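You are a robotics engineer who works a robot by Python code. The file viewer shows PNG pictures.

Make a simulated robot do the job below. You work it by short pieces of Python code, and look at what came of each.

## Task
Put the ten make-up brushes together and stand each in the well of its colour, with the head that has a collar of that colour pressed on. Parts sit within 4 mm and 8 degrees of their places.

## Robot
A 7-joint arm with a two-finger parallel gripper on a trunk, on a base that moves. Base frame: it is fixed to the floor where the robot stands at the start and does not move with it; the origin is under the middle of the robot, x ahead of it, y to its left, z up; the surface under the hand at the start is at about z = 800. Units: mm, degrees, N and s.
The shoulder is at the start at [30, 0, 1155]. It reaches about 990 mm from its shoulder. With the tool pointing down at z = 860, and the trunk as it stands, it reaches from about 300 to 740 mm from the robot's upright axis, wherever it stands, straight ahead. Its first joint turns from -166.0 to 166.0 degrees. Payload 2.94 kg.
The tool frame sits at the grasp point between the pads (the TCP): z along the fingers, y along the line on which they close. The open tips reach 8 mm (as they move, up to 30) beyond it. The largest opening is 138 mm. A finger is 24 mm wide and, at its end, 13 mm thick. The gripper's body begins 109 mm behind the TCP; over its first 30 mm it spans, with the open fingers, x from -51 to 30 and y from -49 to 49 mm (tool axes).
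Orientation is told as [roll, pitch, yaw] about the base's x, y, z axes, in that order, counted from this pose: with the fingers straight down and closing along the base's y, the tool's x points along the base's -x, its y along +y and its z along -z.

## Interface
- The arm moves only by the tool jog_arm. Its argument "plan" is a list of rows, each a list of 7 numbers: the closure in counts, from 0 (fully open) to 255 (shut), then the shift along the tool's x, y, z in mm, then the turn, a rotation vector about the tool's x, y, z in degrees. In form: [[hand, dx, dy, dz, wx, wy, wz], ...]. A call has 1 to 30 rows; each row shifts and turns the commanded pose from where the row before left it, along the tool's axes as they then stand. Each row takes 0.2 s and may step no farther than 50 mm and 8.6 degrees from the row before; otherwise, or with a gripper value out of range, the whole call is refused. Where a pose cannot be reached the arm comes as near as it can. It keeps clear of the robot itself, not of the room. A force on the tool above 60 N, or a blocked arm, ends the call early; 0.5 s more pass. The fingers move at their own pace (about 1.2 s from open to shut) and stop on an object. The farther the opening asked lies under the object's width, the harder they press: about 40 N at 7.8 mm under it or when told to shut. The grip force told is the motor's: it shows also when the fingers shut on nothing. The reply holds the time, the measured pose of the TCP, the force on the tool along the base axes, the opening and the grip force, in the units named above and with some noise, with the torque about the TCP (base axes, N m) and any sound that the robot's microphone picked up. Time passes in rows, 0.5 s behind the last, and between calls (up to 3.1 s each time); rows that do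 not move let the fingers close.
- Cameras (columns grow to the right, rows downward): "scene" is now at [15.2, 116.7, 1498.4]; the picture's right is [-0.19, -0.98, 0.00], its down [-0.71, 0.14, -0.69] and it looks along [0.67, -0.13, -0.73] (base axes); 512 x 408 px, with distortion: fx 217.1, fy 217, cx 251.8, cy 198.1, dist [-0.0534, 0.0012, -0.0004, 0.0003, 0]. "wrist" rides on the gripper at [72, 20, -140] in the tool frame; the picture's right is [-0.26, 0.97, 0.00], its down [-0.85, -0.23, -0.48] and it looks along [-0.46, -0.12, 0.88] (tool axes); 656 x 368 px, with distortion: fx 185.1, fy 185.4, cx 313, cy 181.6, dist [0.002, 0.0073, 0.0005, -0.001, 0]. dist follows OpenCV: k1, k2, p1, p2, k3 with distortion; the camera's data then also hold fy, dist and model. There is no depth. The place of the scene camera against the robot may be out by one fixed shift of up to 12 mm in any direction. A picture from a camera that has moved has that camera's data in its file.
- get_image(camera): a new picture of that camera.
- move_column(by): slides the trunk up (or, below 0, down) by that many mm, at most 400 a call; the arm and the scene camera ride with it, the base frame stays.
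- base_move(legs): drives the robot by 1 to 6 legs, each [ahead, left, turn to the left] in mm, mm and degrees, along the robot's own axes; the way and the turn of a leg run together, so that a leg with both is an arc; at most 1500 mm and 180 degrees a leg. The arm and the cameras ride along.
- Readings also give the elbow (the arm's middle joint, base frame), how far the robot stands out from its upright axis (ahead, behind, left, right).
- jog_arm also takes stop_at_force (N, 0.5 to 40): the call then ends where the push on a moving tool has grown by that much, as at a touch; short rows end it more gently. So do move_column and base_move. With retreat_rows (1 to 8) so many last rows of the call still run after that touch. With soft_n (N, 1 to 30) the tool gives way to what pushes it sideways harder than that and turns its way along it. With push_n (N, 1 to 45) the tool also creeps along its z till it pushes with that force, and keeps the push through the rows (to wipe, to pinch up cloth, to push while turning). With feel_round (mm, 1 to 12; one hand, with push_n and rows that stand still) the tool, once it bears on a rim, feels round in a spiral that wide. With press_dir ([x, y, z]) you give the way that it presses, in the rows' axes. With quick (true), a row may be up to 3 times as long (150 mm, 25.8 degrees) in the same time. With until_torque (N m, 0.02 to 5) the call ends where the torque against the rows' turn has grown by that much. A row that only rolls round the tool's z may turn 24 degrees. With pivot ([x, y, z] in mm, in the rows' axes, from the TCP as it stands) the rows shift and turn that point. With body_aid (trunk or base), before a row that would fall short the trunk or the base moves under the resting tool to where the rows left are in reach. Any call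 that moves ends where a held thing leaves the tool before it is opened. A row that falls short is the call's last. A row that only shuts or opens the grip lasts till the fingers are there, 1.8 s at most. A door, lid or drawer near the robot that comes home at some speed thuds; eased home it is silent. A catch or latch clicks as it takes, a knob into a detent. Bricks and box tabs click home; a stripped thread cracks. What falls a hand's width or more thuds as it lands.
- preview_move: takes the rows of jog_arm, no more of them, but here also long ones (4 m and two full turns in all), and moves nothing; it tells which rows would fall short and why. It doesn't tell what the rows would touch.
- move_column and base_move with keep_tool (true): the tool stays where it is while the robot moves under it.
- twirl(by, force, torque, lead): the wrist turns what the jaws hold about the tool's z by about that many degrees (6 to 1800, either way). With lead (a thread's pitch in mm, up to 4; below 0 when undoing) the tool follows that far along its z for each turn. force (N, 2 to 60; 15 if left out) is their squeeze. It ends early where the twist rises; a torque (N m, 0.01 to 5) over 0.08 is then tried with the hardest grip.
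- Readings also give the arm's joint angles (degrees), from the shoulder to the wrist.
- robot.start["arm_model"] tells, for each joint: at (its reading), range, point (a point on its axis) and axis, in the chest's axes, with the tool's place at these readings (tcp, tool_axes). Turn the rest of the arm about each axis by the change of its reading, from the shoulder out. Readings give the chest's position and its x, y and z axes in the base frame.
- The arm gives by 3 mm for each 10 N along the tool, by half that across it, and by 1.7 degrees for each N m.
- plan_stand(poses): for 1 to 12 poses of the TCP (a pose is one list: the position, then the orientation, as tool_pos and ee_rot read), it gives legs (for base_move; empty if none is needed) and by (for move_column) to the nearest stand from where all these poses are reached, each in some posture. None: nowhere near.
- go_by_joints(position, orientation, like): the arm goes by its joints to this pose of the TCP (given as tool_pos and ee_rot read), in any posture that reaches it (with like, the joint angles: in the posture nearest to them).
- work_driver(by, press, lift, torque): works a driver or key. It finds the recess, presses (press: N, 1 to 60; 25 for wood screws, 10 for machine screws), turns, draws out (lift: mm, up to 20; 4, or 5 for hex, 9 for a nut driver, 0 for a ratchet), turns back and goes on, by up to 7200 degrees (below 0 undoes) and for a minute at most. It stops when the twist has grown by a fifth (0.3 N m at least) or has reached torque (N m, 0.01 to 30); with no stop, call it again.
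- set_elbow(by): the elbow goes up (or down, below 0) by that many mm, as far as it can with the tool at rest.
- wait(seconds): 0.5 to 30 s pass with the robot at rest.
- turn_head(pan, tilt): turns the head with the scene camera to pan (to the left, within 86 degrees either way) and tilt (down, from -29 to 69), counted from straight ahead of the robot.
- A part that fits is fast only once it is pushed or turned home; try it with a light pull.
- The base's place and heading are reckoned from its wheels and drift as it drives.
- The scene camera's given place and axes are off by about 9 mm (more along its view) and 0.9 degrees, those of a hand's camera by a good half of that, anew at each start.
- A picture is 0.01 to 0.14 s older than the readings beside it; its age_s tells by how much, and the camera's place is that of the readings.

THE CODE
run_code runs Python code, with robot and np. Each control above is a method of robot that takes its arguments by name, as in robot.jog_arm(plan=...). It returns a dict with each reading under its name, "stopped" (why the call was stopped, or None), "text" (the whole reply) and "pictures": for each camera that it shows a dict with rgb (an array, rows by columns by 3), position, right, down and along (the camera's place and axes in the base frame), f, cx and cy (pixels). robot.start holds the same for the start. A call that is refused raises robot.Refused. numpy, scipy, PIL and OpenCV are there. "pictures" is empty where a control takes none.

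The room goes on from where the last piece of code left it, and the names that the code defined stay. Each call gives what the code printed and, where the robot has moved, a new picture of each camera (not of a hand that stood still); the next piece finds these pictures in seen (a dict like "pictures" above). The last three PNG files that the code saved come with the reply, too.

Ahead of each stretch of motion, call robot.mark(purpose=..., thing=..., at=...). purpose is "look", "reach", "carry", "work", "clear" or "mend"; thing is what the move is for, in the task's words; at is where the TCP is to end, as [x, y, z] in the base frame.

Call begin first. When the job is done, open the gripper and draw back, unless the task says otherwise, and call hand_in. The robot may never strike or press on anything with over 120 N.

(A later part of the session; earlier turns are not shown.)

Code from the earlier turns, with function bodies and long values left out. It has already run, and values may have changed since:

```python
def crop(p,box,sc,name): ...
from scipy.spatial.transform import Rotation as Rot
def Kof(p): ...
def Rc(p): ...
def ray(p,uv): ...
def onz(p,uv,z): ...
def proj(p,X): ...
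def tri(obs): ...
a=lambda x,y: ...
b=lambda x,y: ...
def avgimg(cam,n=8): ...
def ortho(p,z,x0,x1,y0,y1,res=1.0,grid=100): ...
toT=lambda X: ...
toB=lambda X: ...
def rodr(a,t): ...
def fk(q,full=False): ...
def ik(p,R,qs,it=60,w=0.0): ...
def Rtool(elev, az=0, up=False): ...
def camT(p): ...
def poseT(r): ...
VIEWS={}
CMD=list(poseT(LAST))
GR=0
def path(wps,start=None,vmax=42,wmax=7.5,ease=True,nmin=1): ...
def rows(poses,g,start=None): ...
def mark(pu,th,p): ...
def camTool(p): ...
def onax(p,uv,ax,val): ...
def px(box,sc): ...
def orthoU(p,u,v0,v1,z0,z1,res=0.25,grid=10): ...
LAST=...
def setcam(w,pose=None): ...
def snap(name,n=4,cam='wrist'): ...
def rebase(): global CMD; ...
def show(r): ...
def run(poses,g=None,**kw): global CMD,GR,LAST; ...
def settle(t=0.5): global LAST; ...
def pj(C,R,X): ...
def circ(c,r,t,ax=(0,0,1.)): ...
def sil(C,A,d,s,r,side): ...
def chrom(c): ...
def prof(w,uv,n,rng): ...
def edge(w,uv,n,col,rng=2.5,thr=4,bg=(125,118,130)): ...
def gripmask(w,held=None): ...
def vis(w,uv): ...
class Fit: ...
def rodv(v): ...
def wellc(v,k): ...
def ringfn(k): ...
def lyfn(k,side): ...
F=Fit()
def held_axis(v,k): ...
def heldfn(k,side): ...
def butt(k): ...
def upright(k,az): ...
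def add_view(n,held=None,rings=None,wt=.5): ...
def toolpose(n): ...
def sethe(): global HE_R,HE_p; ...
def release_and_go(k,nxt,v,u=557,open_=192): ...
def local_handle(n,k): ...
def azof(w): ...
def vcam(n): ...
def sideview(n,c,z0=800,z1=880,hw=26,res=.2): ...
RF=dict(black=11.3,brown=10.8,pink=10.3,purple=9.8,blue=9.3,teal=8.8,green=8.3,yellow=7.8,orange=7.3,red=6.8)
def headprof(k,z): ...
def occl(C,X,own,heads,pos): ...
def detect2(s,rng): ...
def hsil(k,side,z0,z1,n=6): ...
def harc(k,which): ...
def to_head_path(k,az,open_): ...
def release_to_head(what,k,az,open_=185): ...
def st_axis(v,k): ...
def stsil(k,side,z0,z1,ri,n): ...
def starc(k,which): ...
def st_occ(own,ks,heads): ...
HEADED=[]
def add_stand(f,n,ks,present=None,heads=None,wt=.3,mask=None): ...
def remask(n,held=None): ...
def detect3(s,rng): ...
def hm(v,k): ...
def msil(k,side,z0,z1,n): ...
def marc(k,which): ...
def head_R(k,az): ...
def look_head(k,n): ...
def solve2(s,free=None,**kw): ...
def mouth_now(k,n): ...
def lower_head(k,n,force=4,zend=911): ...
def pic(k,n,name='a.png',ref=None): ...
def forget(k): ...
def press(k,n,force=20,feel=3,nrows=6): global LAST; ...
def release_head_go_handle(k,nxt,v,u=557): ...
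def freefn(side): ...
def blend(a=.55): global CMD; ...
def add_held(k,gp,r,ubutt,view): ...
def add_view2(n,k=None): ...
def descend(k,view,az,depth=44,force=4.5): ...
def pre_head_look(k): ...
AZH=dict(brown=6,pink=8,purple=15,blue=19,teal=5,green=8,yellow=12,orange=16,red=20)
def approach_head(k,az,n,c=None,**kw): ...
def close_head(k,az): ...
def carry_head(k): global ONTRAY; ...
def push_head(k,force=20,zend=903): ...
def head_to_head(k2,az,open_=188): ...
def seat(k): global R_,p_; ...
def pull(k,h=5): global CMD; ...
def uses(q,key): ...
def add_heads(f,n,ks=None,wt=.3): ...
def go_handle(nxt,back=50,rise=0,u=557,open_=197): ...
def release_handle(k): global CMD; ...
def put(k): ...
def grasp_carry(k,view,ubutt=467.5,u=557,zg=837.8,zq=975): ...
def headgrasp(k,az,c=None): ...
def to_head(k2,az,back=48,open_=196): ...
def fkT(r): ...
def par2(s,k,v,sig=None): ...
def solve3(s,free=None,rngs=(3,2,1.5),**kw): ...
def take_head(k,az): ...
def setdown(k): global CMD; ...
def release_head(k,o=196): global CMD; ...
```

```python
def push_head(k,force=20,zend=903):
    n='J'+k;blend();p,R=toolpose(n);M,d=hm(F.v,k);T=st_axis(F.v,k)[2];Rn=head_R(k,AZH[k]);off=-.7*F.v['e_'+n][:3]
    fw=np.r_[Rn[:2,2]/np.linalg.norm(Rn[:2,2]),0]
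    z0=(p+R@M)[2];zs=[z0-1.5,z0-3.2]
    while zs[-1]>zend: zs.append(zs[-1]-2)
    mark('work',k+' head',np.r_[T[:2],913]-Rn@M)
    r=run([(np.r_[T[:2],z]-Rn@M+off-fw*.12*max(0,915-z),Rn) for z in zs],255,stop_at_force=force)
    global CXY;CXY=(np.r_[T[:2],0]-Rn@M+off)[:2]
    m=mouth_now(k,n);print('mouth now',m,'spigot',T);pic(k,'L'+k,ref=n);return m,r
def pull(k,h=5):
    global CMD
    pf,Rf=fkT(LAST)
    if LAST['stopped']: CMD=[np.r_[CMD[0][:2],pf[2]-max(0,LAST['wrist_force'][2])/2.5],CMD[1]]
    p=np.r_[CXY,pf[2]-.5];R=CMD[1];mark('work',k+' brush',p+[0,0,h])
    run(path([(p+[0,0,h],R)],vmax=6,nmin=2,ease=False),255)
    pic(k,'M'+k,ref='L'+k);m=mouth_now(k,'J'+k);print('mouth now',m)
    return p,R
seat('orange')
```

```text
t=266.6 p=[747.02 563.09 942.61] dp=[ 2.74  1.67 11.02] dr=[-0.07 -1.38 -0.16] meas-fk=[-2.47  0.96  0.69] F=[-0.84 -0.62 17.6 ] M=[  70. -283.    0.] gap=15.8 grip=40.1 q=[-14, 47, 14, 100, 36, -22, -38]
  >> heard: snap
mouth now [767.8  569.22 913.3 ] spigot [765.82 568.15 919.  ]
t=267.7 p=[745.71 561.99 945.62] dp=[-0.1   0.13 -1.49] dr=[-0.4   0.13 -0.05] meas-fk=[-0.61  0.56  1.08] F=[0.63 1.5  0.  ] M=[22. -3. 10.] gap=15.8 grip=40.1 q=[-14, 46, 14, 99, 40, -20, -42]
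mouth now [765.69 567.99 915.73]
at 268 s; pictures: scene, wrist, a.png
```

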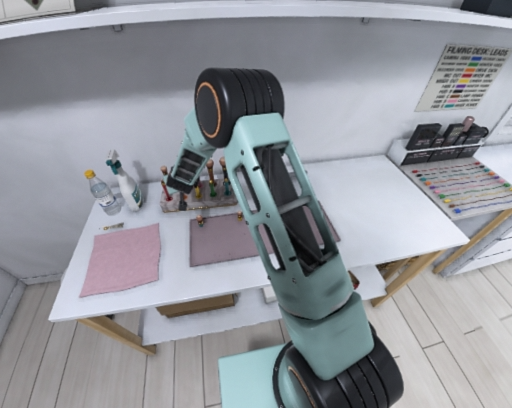

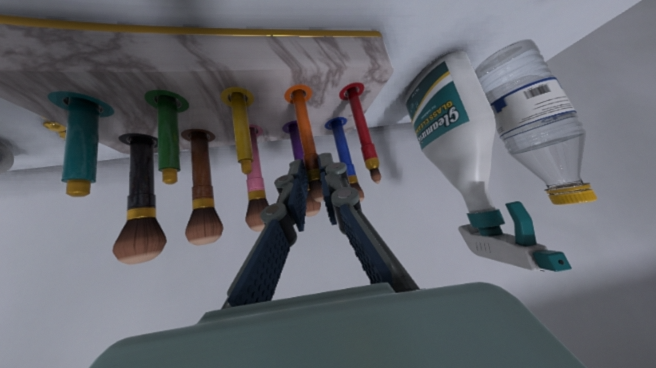

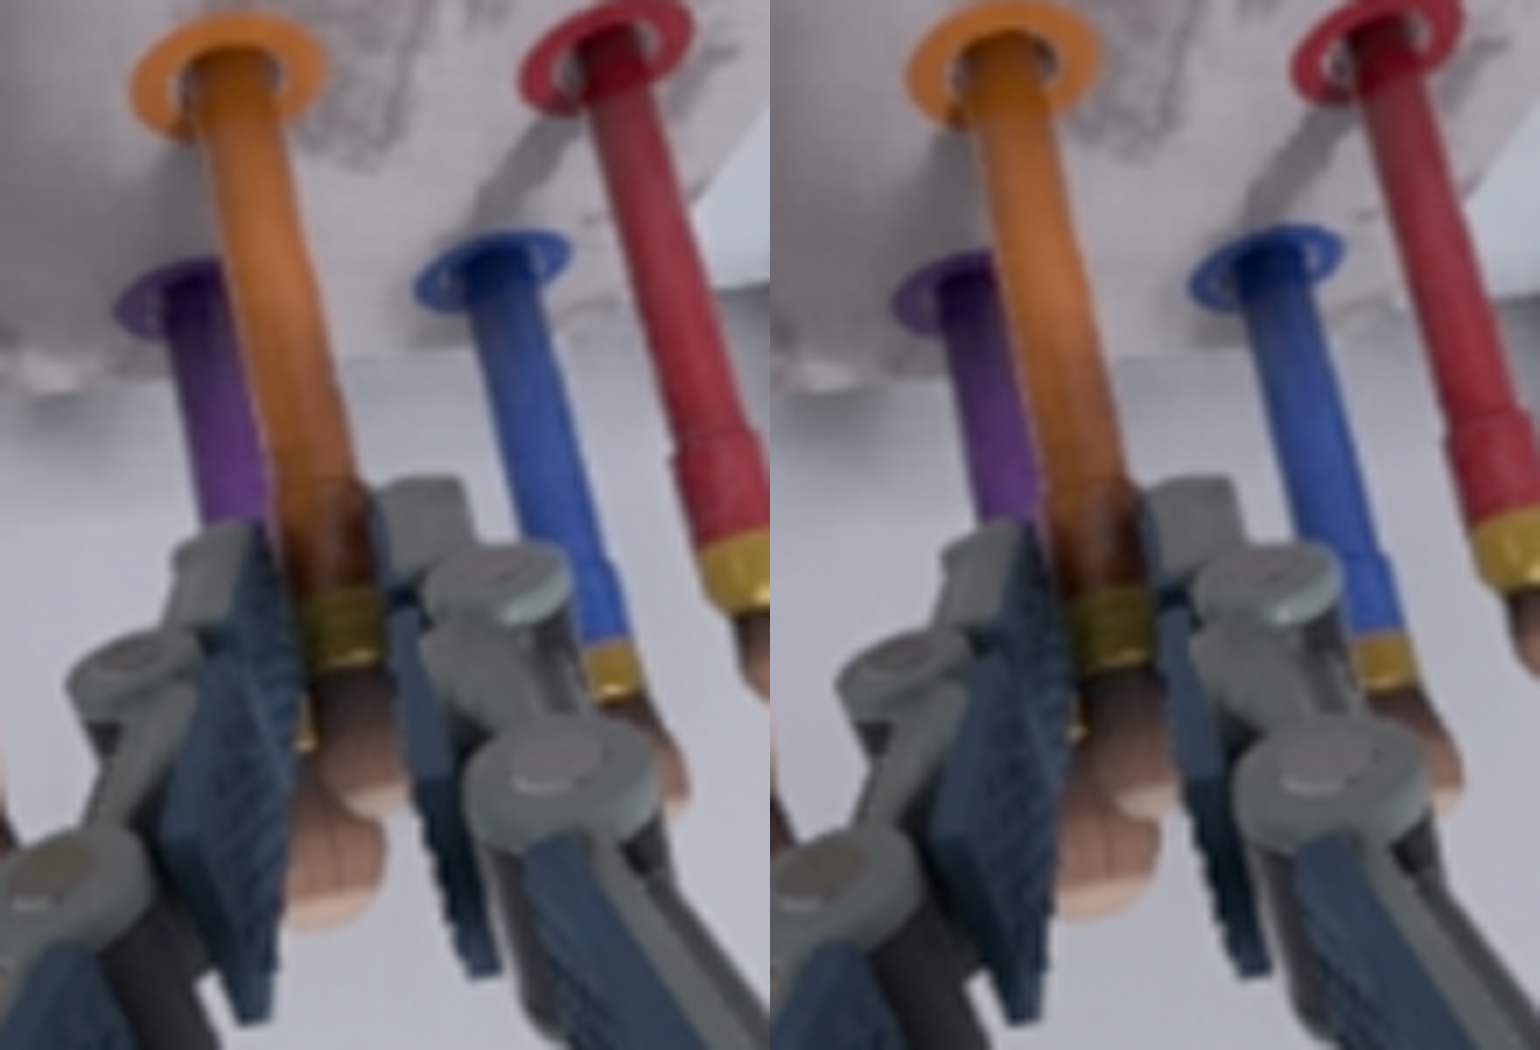

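```python
setdown('orange');release_head('orange');to_head('yellow',5)
```

```text
t=268.2 p=[745.83 562.2  943.06] dp=[-0.26  0.37  1.27] dr=[-0.44 -0.03  0.01] meas-fk=[-1.01  1.11  1.34] F=[-0.13  0.06  2.6 ] M=[-44.   5. -60.] gap=15.8 grip=39.6 q=[-14, 46, 14, 99, 40, -20, -41]
mouth now [765.89 568.19 913.22]
t=268.9 p=[746.23 561.99 943.38] dp=[0.15 0.16 0.32] dr=[-0.37 -0.11 -0.06] meas-fk=[-1.56  1.15  0.92] F=[-0.76  0.05 -0.7 ] M=[  9.   3. -10.] gap=32.3 grip=0.1 q=[-14, 46, 14, 99, 40, -20, -41]
t=271.4 p=[578.74 344.72 862.61] dp=[-1.48  0.89  0.01] dr=[-0.03  0.13  0.15] meas-fk=[-0.02 -0.22 -0.71] F=[-0.42  0.27 -0.4 ] M=[  6.  13. -10.] gap=32.2 grip=0.1 q=[12, 46, 19, 138, 7, -54, -17]
t=271.9 p=[578.58 344.49 862.61] dp=[-1.64  0.66  0.01] dr=[-0.03  0.26  0.09] meas-fk=[ 0.26  0.27 -0.41] F=[ 0.8  -0.46 -0.3 ] M=[ -6. -13. -10.] gap=32.2 grip=0.0 q=[12, 46, 19, 138, 7, -53, -17]
  >> mean force: [-0.22, 0.18, -0.27]
(108, 0.22) [ 0.19  0.04 -0.28  0.01  0.    0.  ] [0.34 0.31 0.25 0.09 0.13 0.13]
head here [634.53 348.62   7.72] before [634.19 348.55   7.77] {'Ayellow': (30, 0.21)}
at 272 s; pictures: scene, wrist, a.png
```

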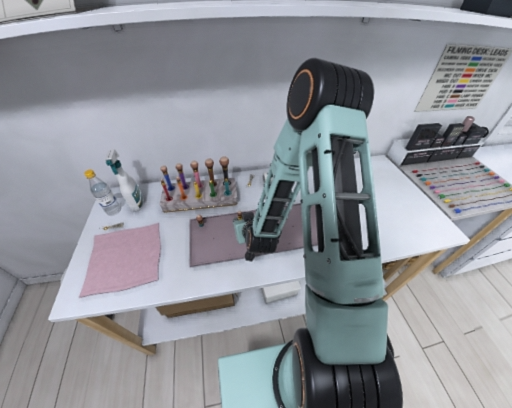

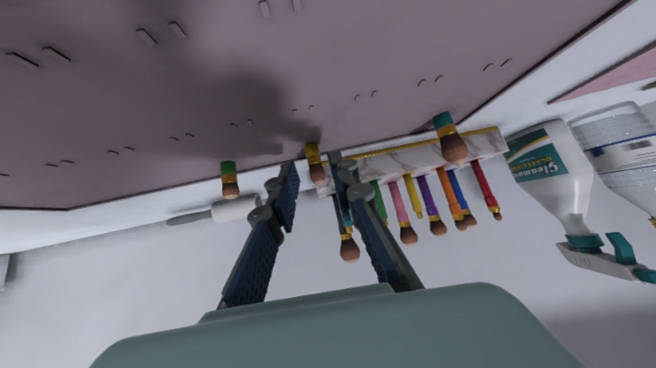

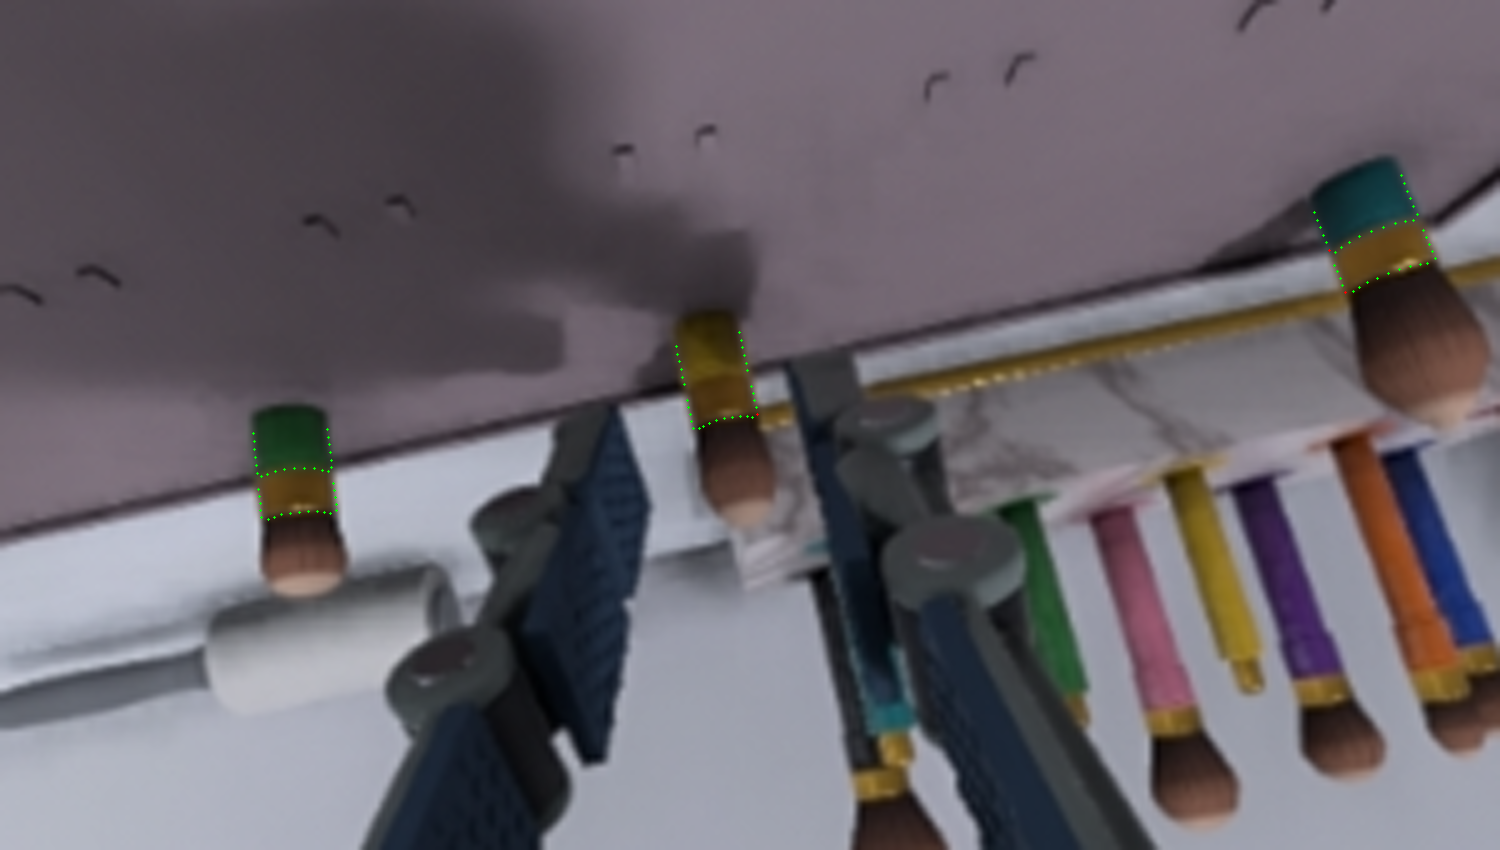

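```python
take_head('yellow',5)
```

```text
t=273.3 p=[612.6  346.61 837.22] dp=[0.46 0.01 1.42] dr=[-0.03  0.21  0.06] meas-fk=[-0.63  0.29 -0.62] F=[-0.44  0.05 -0.3 ] M=[-13.   6. -10.] gap=32.2 grip=0.1 q=[11, 52, 18, 131, 6, -51, -18]
(99, 0.3) [ 0.05  0.04 -0.66 -0.02  0.    0.03]
head from tool [ 21.63   0.01 -30.56]
t=274.0 p=[612.56 346.63 837.16] dp=[0.42 0.03 1.36] dr=[-0.03  0.21  0.06] meas-fk=[-0.72  0.33 -0.46] F=[ 0.36 -0.4  -0.1 ] M=[-9. -3. 40.] gap=16.2 grip=39.8 q=[11, 52, 18, 131, 6, -51, -18]
  >> mean force: [-0.21, 0.14, 0.01]
(77, 0.23) [ 0.01  0.17 -0.49 -0.02  0.    0.01]
head from tool [ 21.69  -0.15 -30.68]
t=276.5 p=[741.77 499.95 960.12] dp=[ 0.1  -1.5  -1.37] dr=[0.11 0.02 0.12] meas-fk=[ 0.66  0.63 -1.32] F=[-0.33  0.62  0.2 ] M=[-10.  28. -30.] gap=16.2 grip=40.2 q=[-11, 42, 12, 105, 33, -19, -33]
t=277.3 p=[741.32 499.85 960.51] dp=[-0.34 -1.6  -0.99] dr=[0.1  0.02 0.13] meas-fk=[ 1.02  0.38 -1.51] F=[-0.03  0.09 -0.2 ] M=[-40. -36.  30.] gap=16.2 grip=39.5 q=[-11, 41, 12, 105, 33, -19, -33]
  >> mean force: [0.06, 0.36, 0.01]
(265, 0.2) (21, 0.27) e [ 0.28 -0.31  0.31 -0.03  0.01 -0.08] m [-0.01 -0.03 -0.04 -0.02  0.  ] s [-0.06  0.06  0.03  0.09  6.58  4.09] [0.27 0.14]
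mouth [762.77 504.09 930.28] dir [ 0.04 -0.08 57.3 ] spigot [762.88 505.95 919.  ]
at 277 s; pictures: scene, wrist, a.png
```

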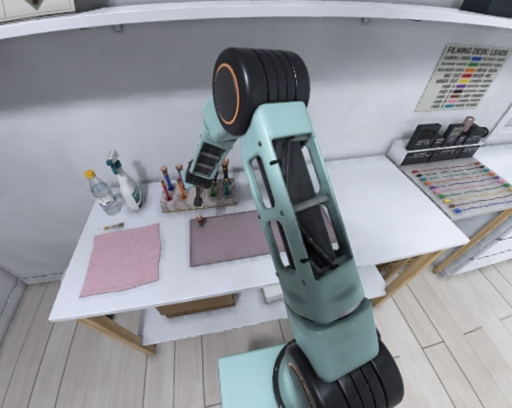

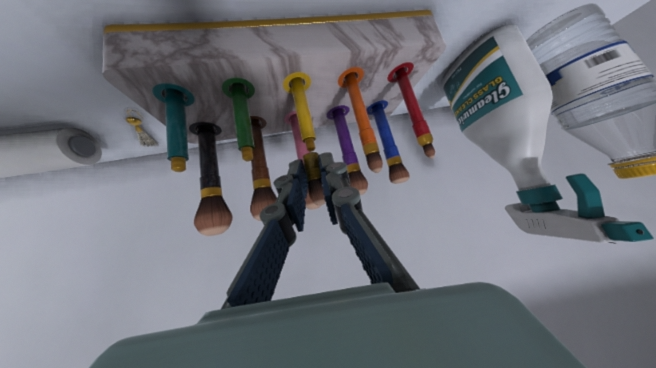

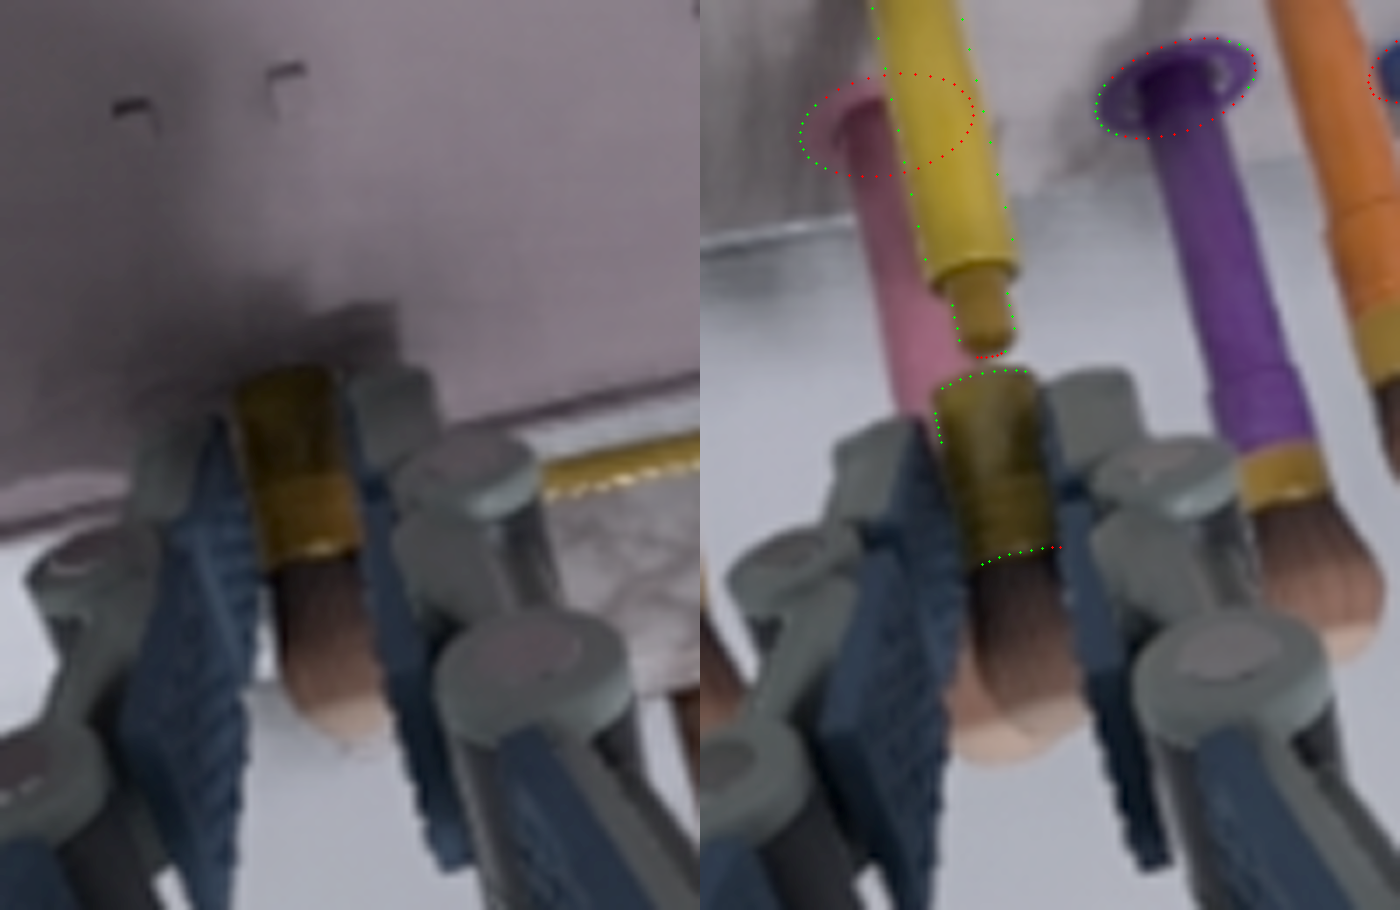

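```python
seat('yellow')
```

```text
t=280.6 p=[743.75 503.05 944.54] dp=[ 3.89  1.72 13.15] dr=[ 0.27 -1.47 -0.08] meas-fk=[-2.35  0.67 -2.24] F=[-0.15 -0.48 15.9 ] M=[   7. -285.   10.] gap=16.2 grip=39.9 q=[-9, 45, 15, 105, 31, -24, -32]
  >> heard: snap
mouth now [765.89 507.47 914.77] spigot [762.88 505.95 919.  ]
NOT SEATED
at 281 s; pictures: scene, wrist, a.png
```

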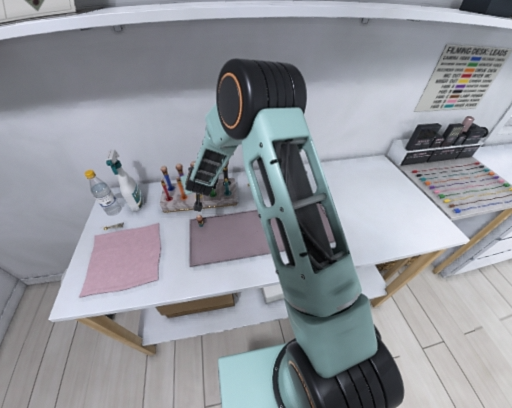

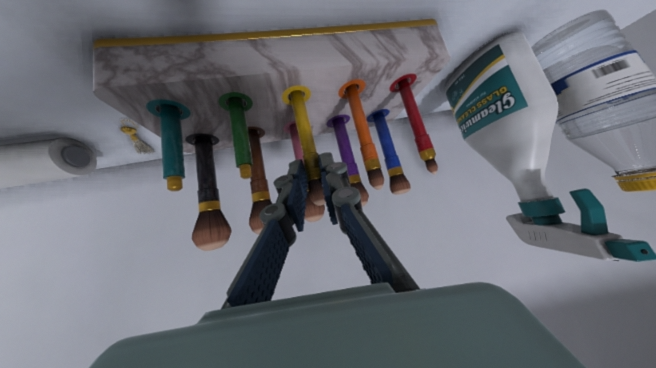

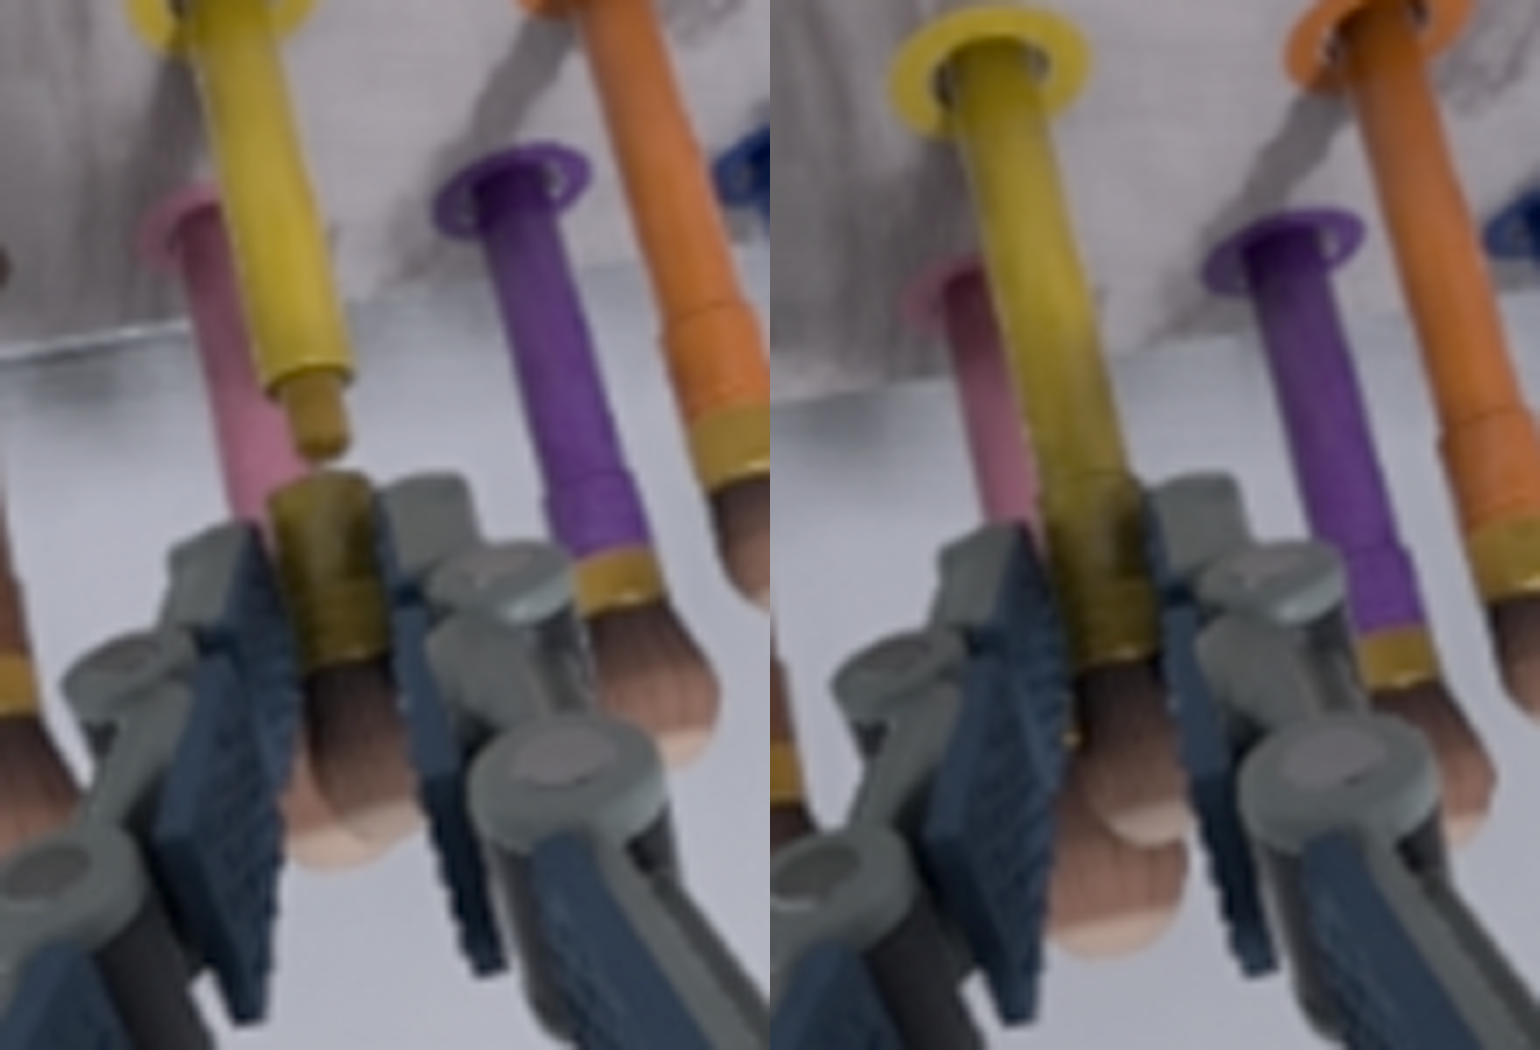

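```python
pull('yellow',4.5)
def seat(k):
    m,r=push_head(k)
    ok='snap' in r['text'] and m[2]<915.5
    if ok: pull(k)
    else: print('NOT SEATED')
    return ok
```

```text
t=281.6 p=[742.64 502.17 948.8 ] dp=[1.15 0.49 0.26] dr=[ 0.03  0.19 -0.04] meas-fk=[0.68 0.96 0.9 ] F=[-0.37 -0.45  0.5 ] M=[-40.  81.   0.] gap=16.2 grip=39.8 q=[-10, 43, 13, 104, 34, -20, -34]
mouth now [763.9  506.48 918.39]
at 282 s; pictures: scene, wrist, a.png
```

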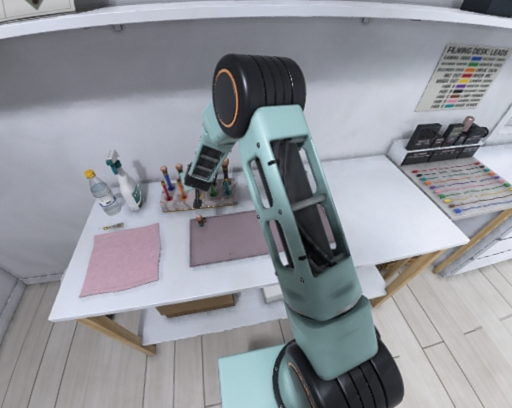

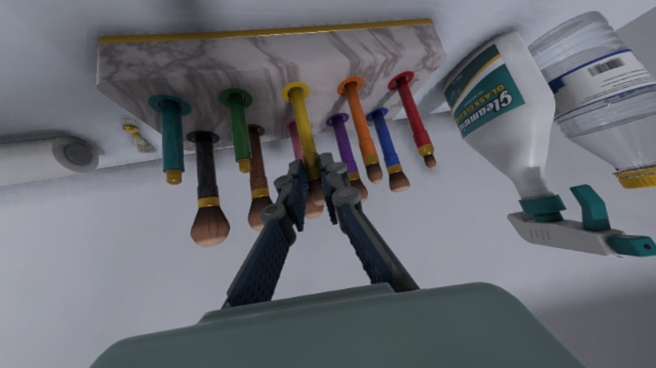

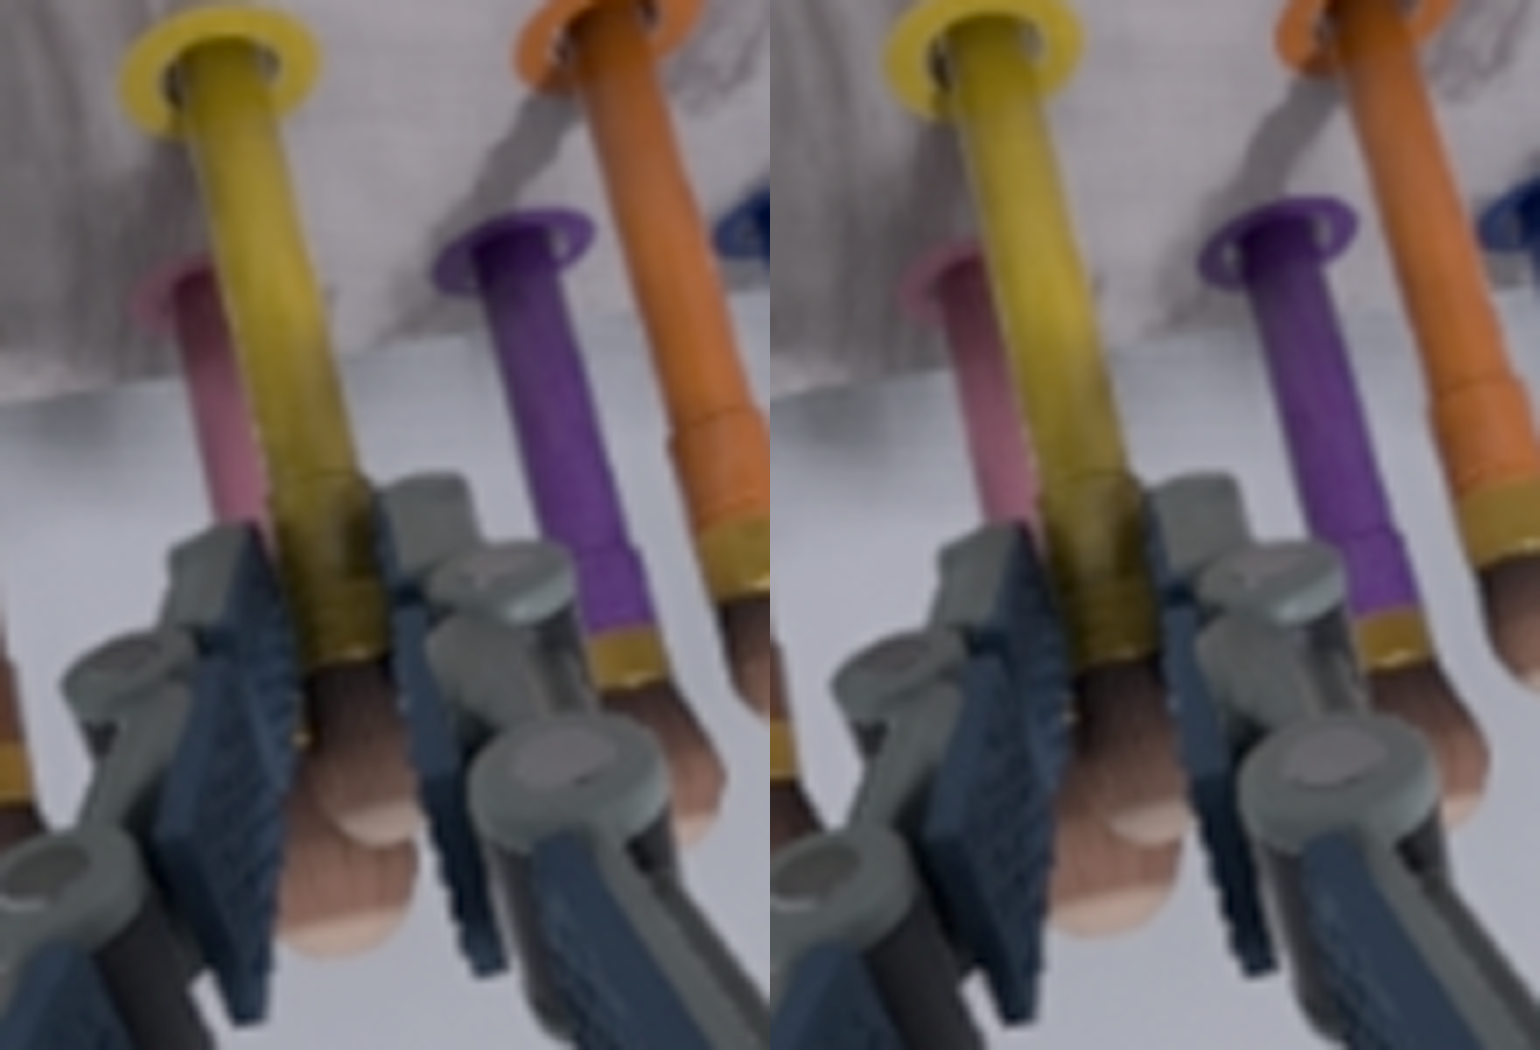

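```python
setdown('yellow');release_head('yellow');to_head('green',-3)
```

```text
t=282.5 p=[741.66 502.81 943.68] dp=[0.75 1.47 1.37] dr=[0.14 0.04 0.08] meas-fk=[ 1.32  0.95 -1.08] F=[-0.1   0.28 -0.4 ] M=[-13.   6. -30.] gap=16.2 grip=40.0 q=[-10, 44, 14, 104, 32, -21, -33]
mouth now [763.   507.22 913.34]
t=283.3 p=[742.06 501.62 944.79] dp=[1.15 0.27 1.11] dr=[ 0.16 -0.1   0.02] meas-fk=[-1.24  1.36 -1.29] F=[-0.12  0.91 -0.5 ] M=[ 19.   7. -20.] gap=31.6 grip=0.2 q=[-10, 44, 14, 105, 32, -21, -33]
t=286.0 p=[578.58 246.24 862.75] dp=[-0.46 -1.14  0.15] dr=[ 0.09 -0.12  0.1 ] meas-fk=[-0.72 -0.04 -0.05] F=[ 0.44  0.26 -0.5 ] M=[ 3. 22. 30.] gap=31.6 grip=0.1 q=[21, 46, 14, 138, 0, -53, -13]
t=286.5 p=[578.76 246.65 863.12] dp=[-0.28 -0.73  0.52] dr=[ 0.07 -0.1   0.12] meas-fk=[-1.03 -0.07 -0.42] F=[-1.13  0.76 -0.7 ] M=[-60. -11. -20.] gap=31.6 grip=0.0 q=[21, 46, 14, 138, 0, -52, -13]
  >> mean force: [-0.22, -0.01, -0.3]
(68, 0.36) [ 0.29 -0.61 -0.31 -0.06 -0.   -0.12] [0.5  0.39 0.34 0.08 0.13 0.12]
head here [633.55 244.75   8.19] before [633.64 244.52   8.22] {'Agreen': (32, 0.23)}
at 286 s; pictures: scene, wrist, a.png
```

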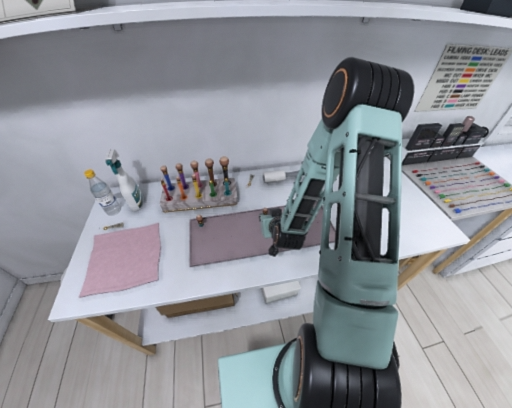

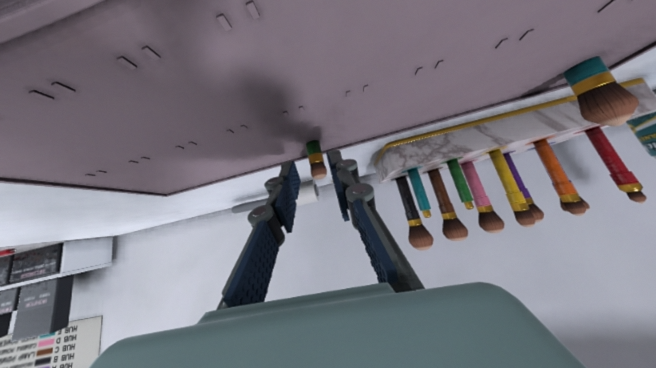

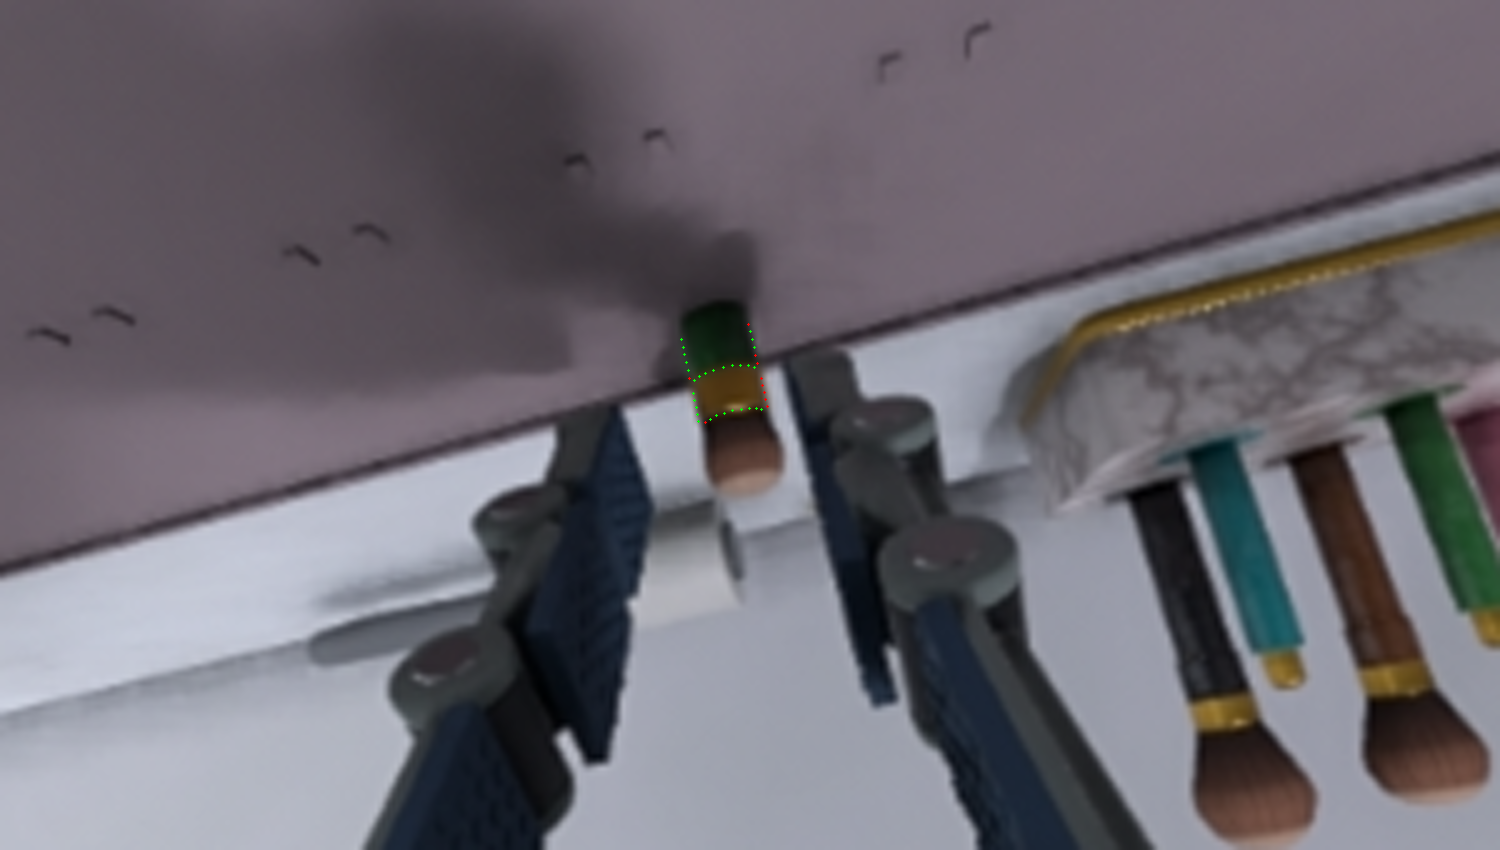

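```python
def close_head(k,az):
    n='B'+k;tp,R=headgrasp(k,az);d=(tp-toolpose(n)[0])*.6;d[2]=np.clip(d[2],-.5,1)
    if np.linalg.norm(d)>.9: tp=CMD[0]+d;run([(tp,CMD[1]),(tp,CMD[1])],[GR+6,255])
    else: run([tuple(CMD)],255)
    n='C'+k;snap(n);F.par('e_'+n,F.v['e_B'+k].copy(),[.5,.5,.5,.1,.1,.1])
    p,R=toolpose(n);print('head from tool',(np.r_[F.v['c_'+k][:2],806]-p)@Rot.from_euler('z',az,degrees=True).as_matrix())
    assert abs(LAST['finger_gap']-2*RF[k]-.6)<1.6,'odd grip'
def approach_head(k,az,n,c=None,**kw):
    blend();off=-.7*F.v['e_'+n][:3];tp,R=headgrasp(k,az,c)
    run(path([(tp+off-12*R[:,2],R),(tp+off,R)],vmax=12),GR,**kw)
    n='B'+k;snap(n,3);w=VIEWS[n];w['mask']=gripmask(w);F.par('e_'+n,np.zeros(6),[.7,.7,.7,.1,.1,.1]);add_heads(F,n)
    F.add(n,harc(k,0),'gold',wt=.3,bg=k,nomask=True);F.add(n,harc(k,1),'gold',wt=.3,bg=(50,35,32),nomask=True)
    for sd in(-1,1): F.add(n,hsil(k,sd,3,13,6),k,wt=.3,nomask=True)
    F.solve(free=['e_'+n],rngs=(2.5,1.5));print(F.rms[n],F.v['e_'+n])
    p,R=toolpose(n);o=(np.r_[F.v['c_'+k][:2],806]-p)@Rot.from_euler('z',az,degrees=True).as_matrix();print('head from tool',o);return o
take_head('green',-3)
```

```text
t=287.7 p=[611.14 246.11 836.22] dp=[ 0.18 -0.01  0.41] dr=[-0.03 -0.13  0.02] meas-fk=[0.82 1.63 0.08] F=[-0.25 -1.37  0.4 ] M=[15. 16. 20.] gap=31.6 grip=0.0 q=[20, 51, 14, 131, 1, -51, -14]
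(46, 0.33) [-0.05  0.05 -0.29  0.    0.    0.  ]
head from tool [ 22.6   -0.47 -29.93]
t=288.5 p=[611.18 246.09 836.28] dp=[ 0.22 -0.03  0.46] dr=[-0.03 -0.13  0.02] meas-fk=[0.56 1.67 0.02] F=[0.01 0.85 0.4 ] M=[ -3. -22.  20.] gap=17.2 grip=39.7 q=[20, 51, 14, 131, 1, -51, -14]
  >> mean force: [0.27, -0.17, -0.17]
head from tool [ 22.55  -0.45 -29.99]
t=291.2 p=[735.83 441.41 960.2 ] dp=[-0.54  0.73 -0.61] dr=[ 0.    0.04 -0.28] meas-fk=[-0.14  0.53  0.2 ] F=[-0.11  0.6  -0.2 ] M=[ 48. -15.  10.] gap=17.2 grip=40.0 q=[-6, 39, 12, 110, 28, -21, -28]
t=292.0 p=[736.26 441.45 959.67] dp=[-0.11  0.78 -1.13] dr=[ 0.01  0.05 -0.29] meas-fk=[-0.29  0.58  0.43] F=[-0.75 -0.59  0.5 ] M=[18. 38. 20.] gap=17.2 grip=39.7 q=[-6, 40, 12, 110, 28, -21, -28]
  >> mean force: [-0.13, 0.2, -0.04]
(224, 0.21) (21, 0.29) e [-0.17  0.45  0.33 -0.04  0.02  0.05] m [-0.01 -0.01 -0.   -0.    0.  ] s [-0.38 -0.07 -0.77 -0.11  7.01  4.66] [0.24 0.16]
mouth [758.4  444.92 930.18] dir [ 0.08  0.03 57.3 ] spigot [758.71 443.78 919.  ]
at 292 s; pictures: scene, wrist, a.png
```

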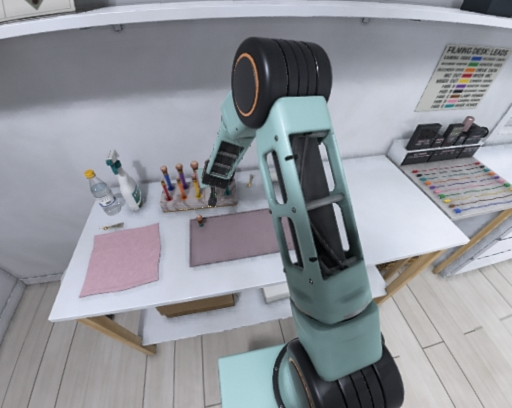

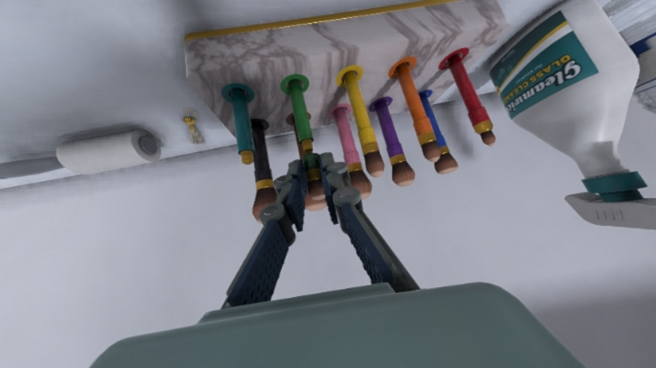

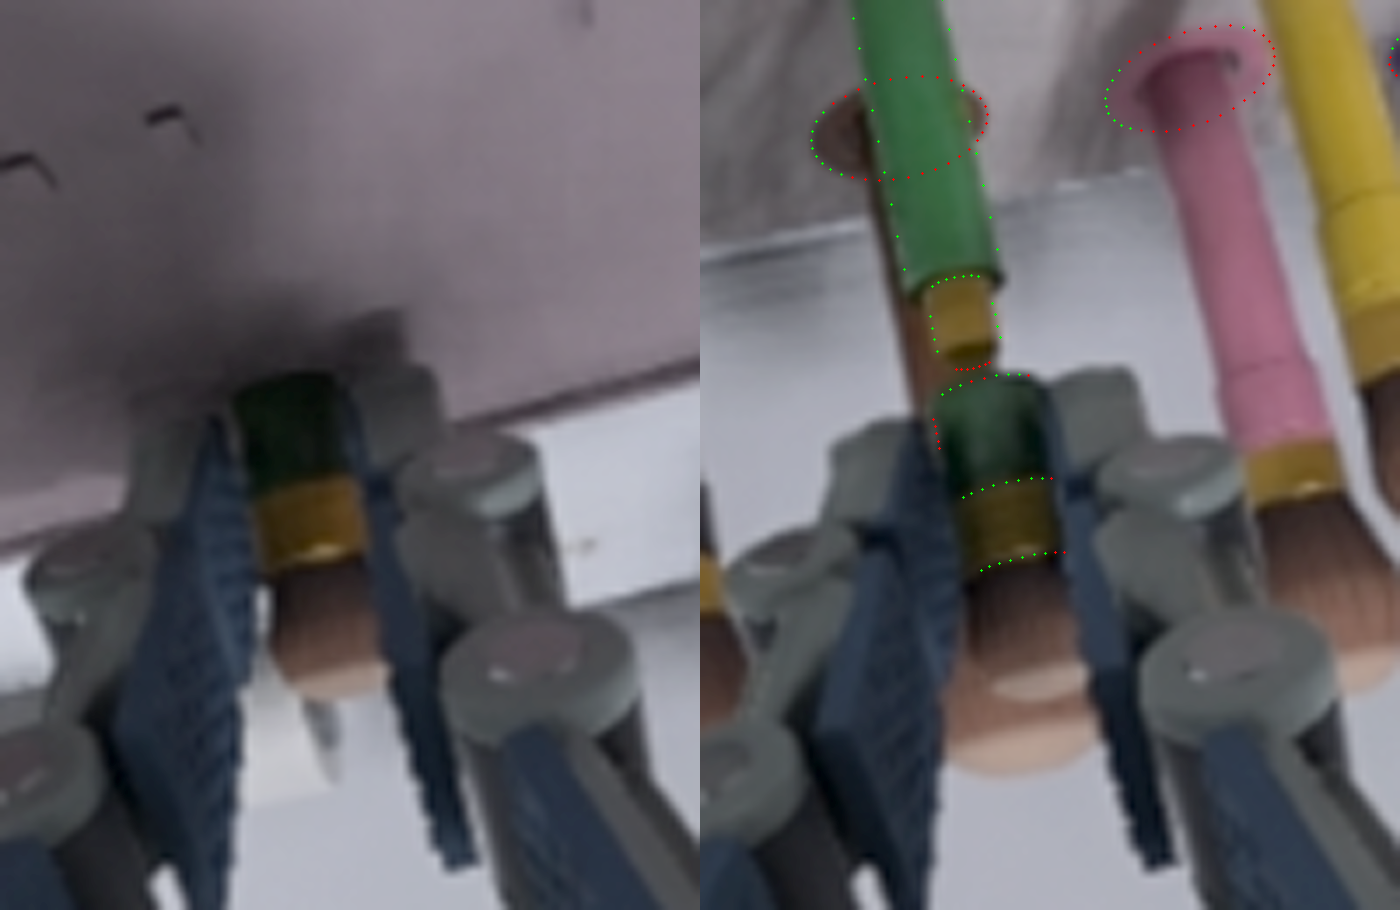

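```python
seat('green')
```

```text
t=295.0 p=[738.19 440.85 942.09] dp=[3.12 0.71 9.55] dr=[ 0.15 -1.13  0.16] meas-fk=[-0.73  0.02  0.11] F=[-0.62 -0.33 14.9 ] M=[  40. -230.   20.] gap=17.2 grip=39.4 q=[-4, 43, 14, 110, 24, -25, -26]
  >> heard: snap
mouth now [760.99 444.38 912.94] spigot [758.71 443.78 919.  ]
t=296.1 p=[736.36 441.06 944.9 ] dp=[-0.13  0.72 -1.69] dr=[-0.03  0.15  0.27] meas-fk=[-0.74  1.06  0.6 ] F=[ 0.67 -0.08 -0.1 ] M=[  9.  35. -30.] gap=17.2 grip=39.9 q=[-5, 42, 13, 109, 26, -23, -27]
mouth now [758.5  444.55 915.24]
at 296 s; pictures: scene, wrist, a.png
```

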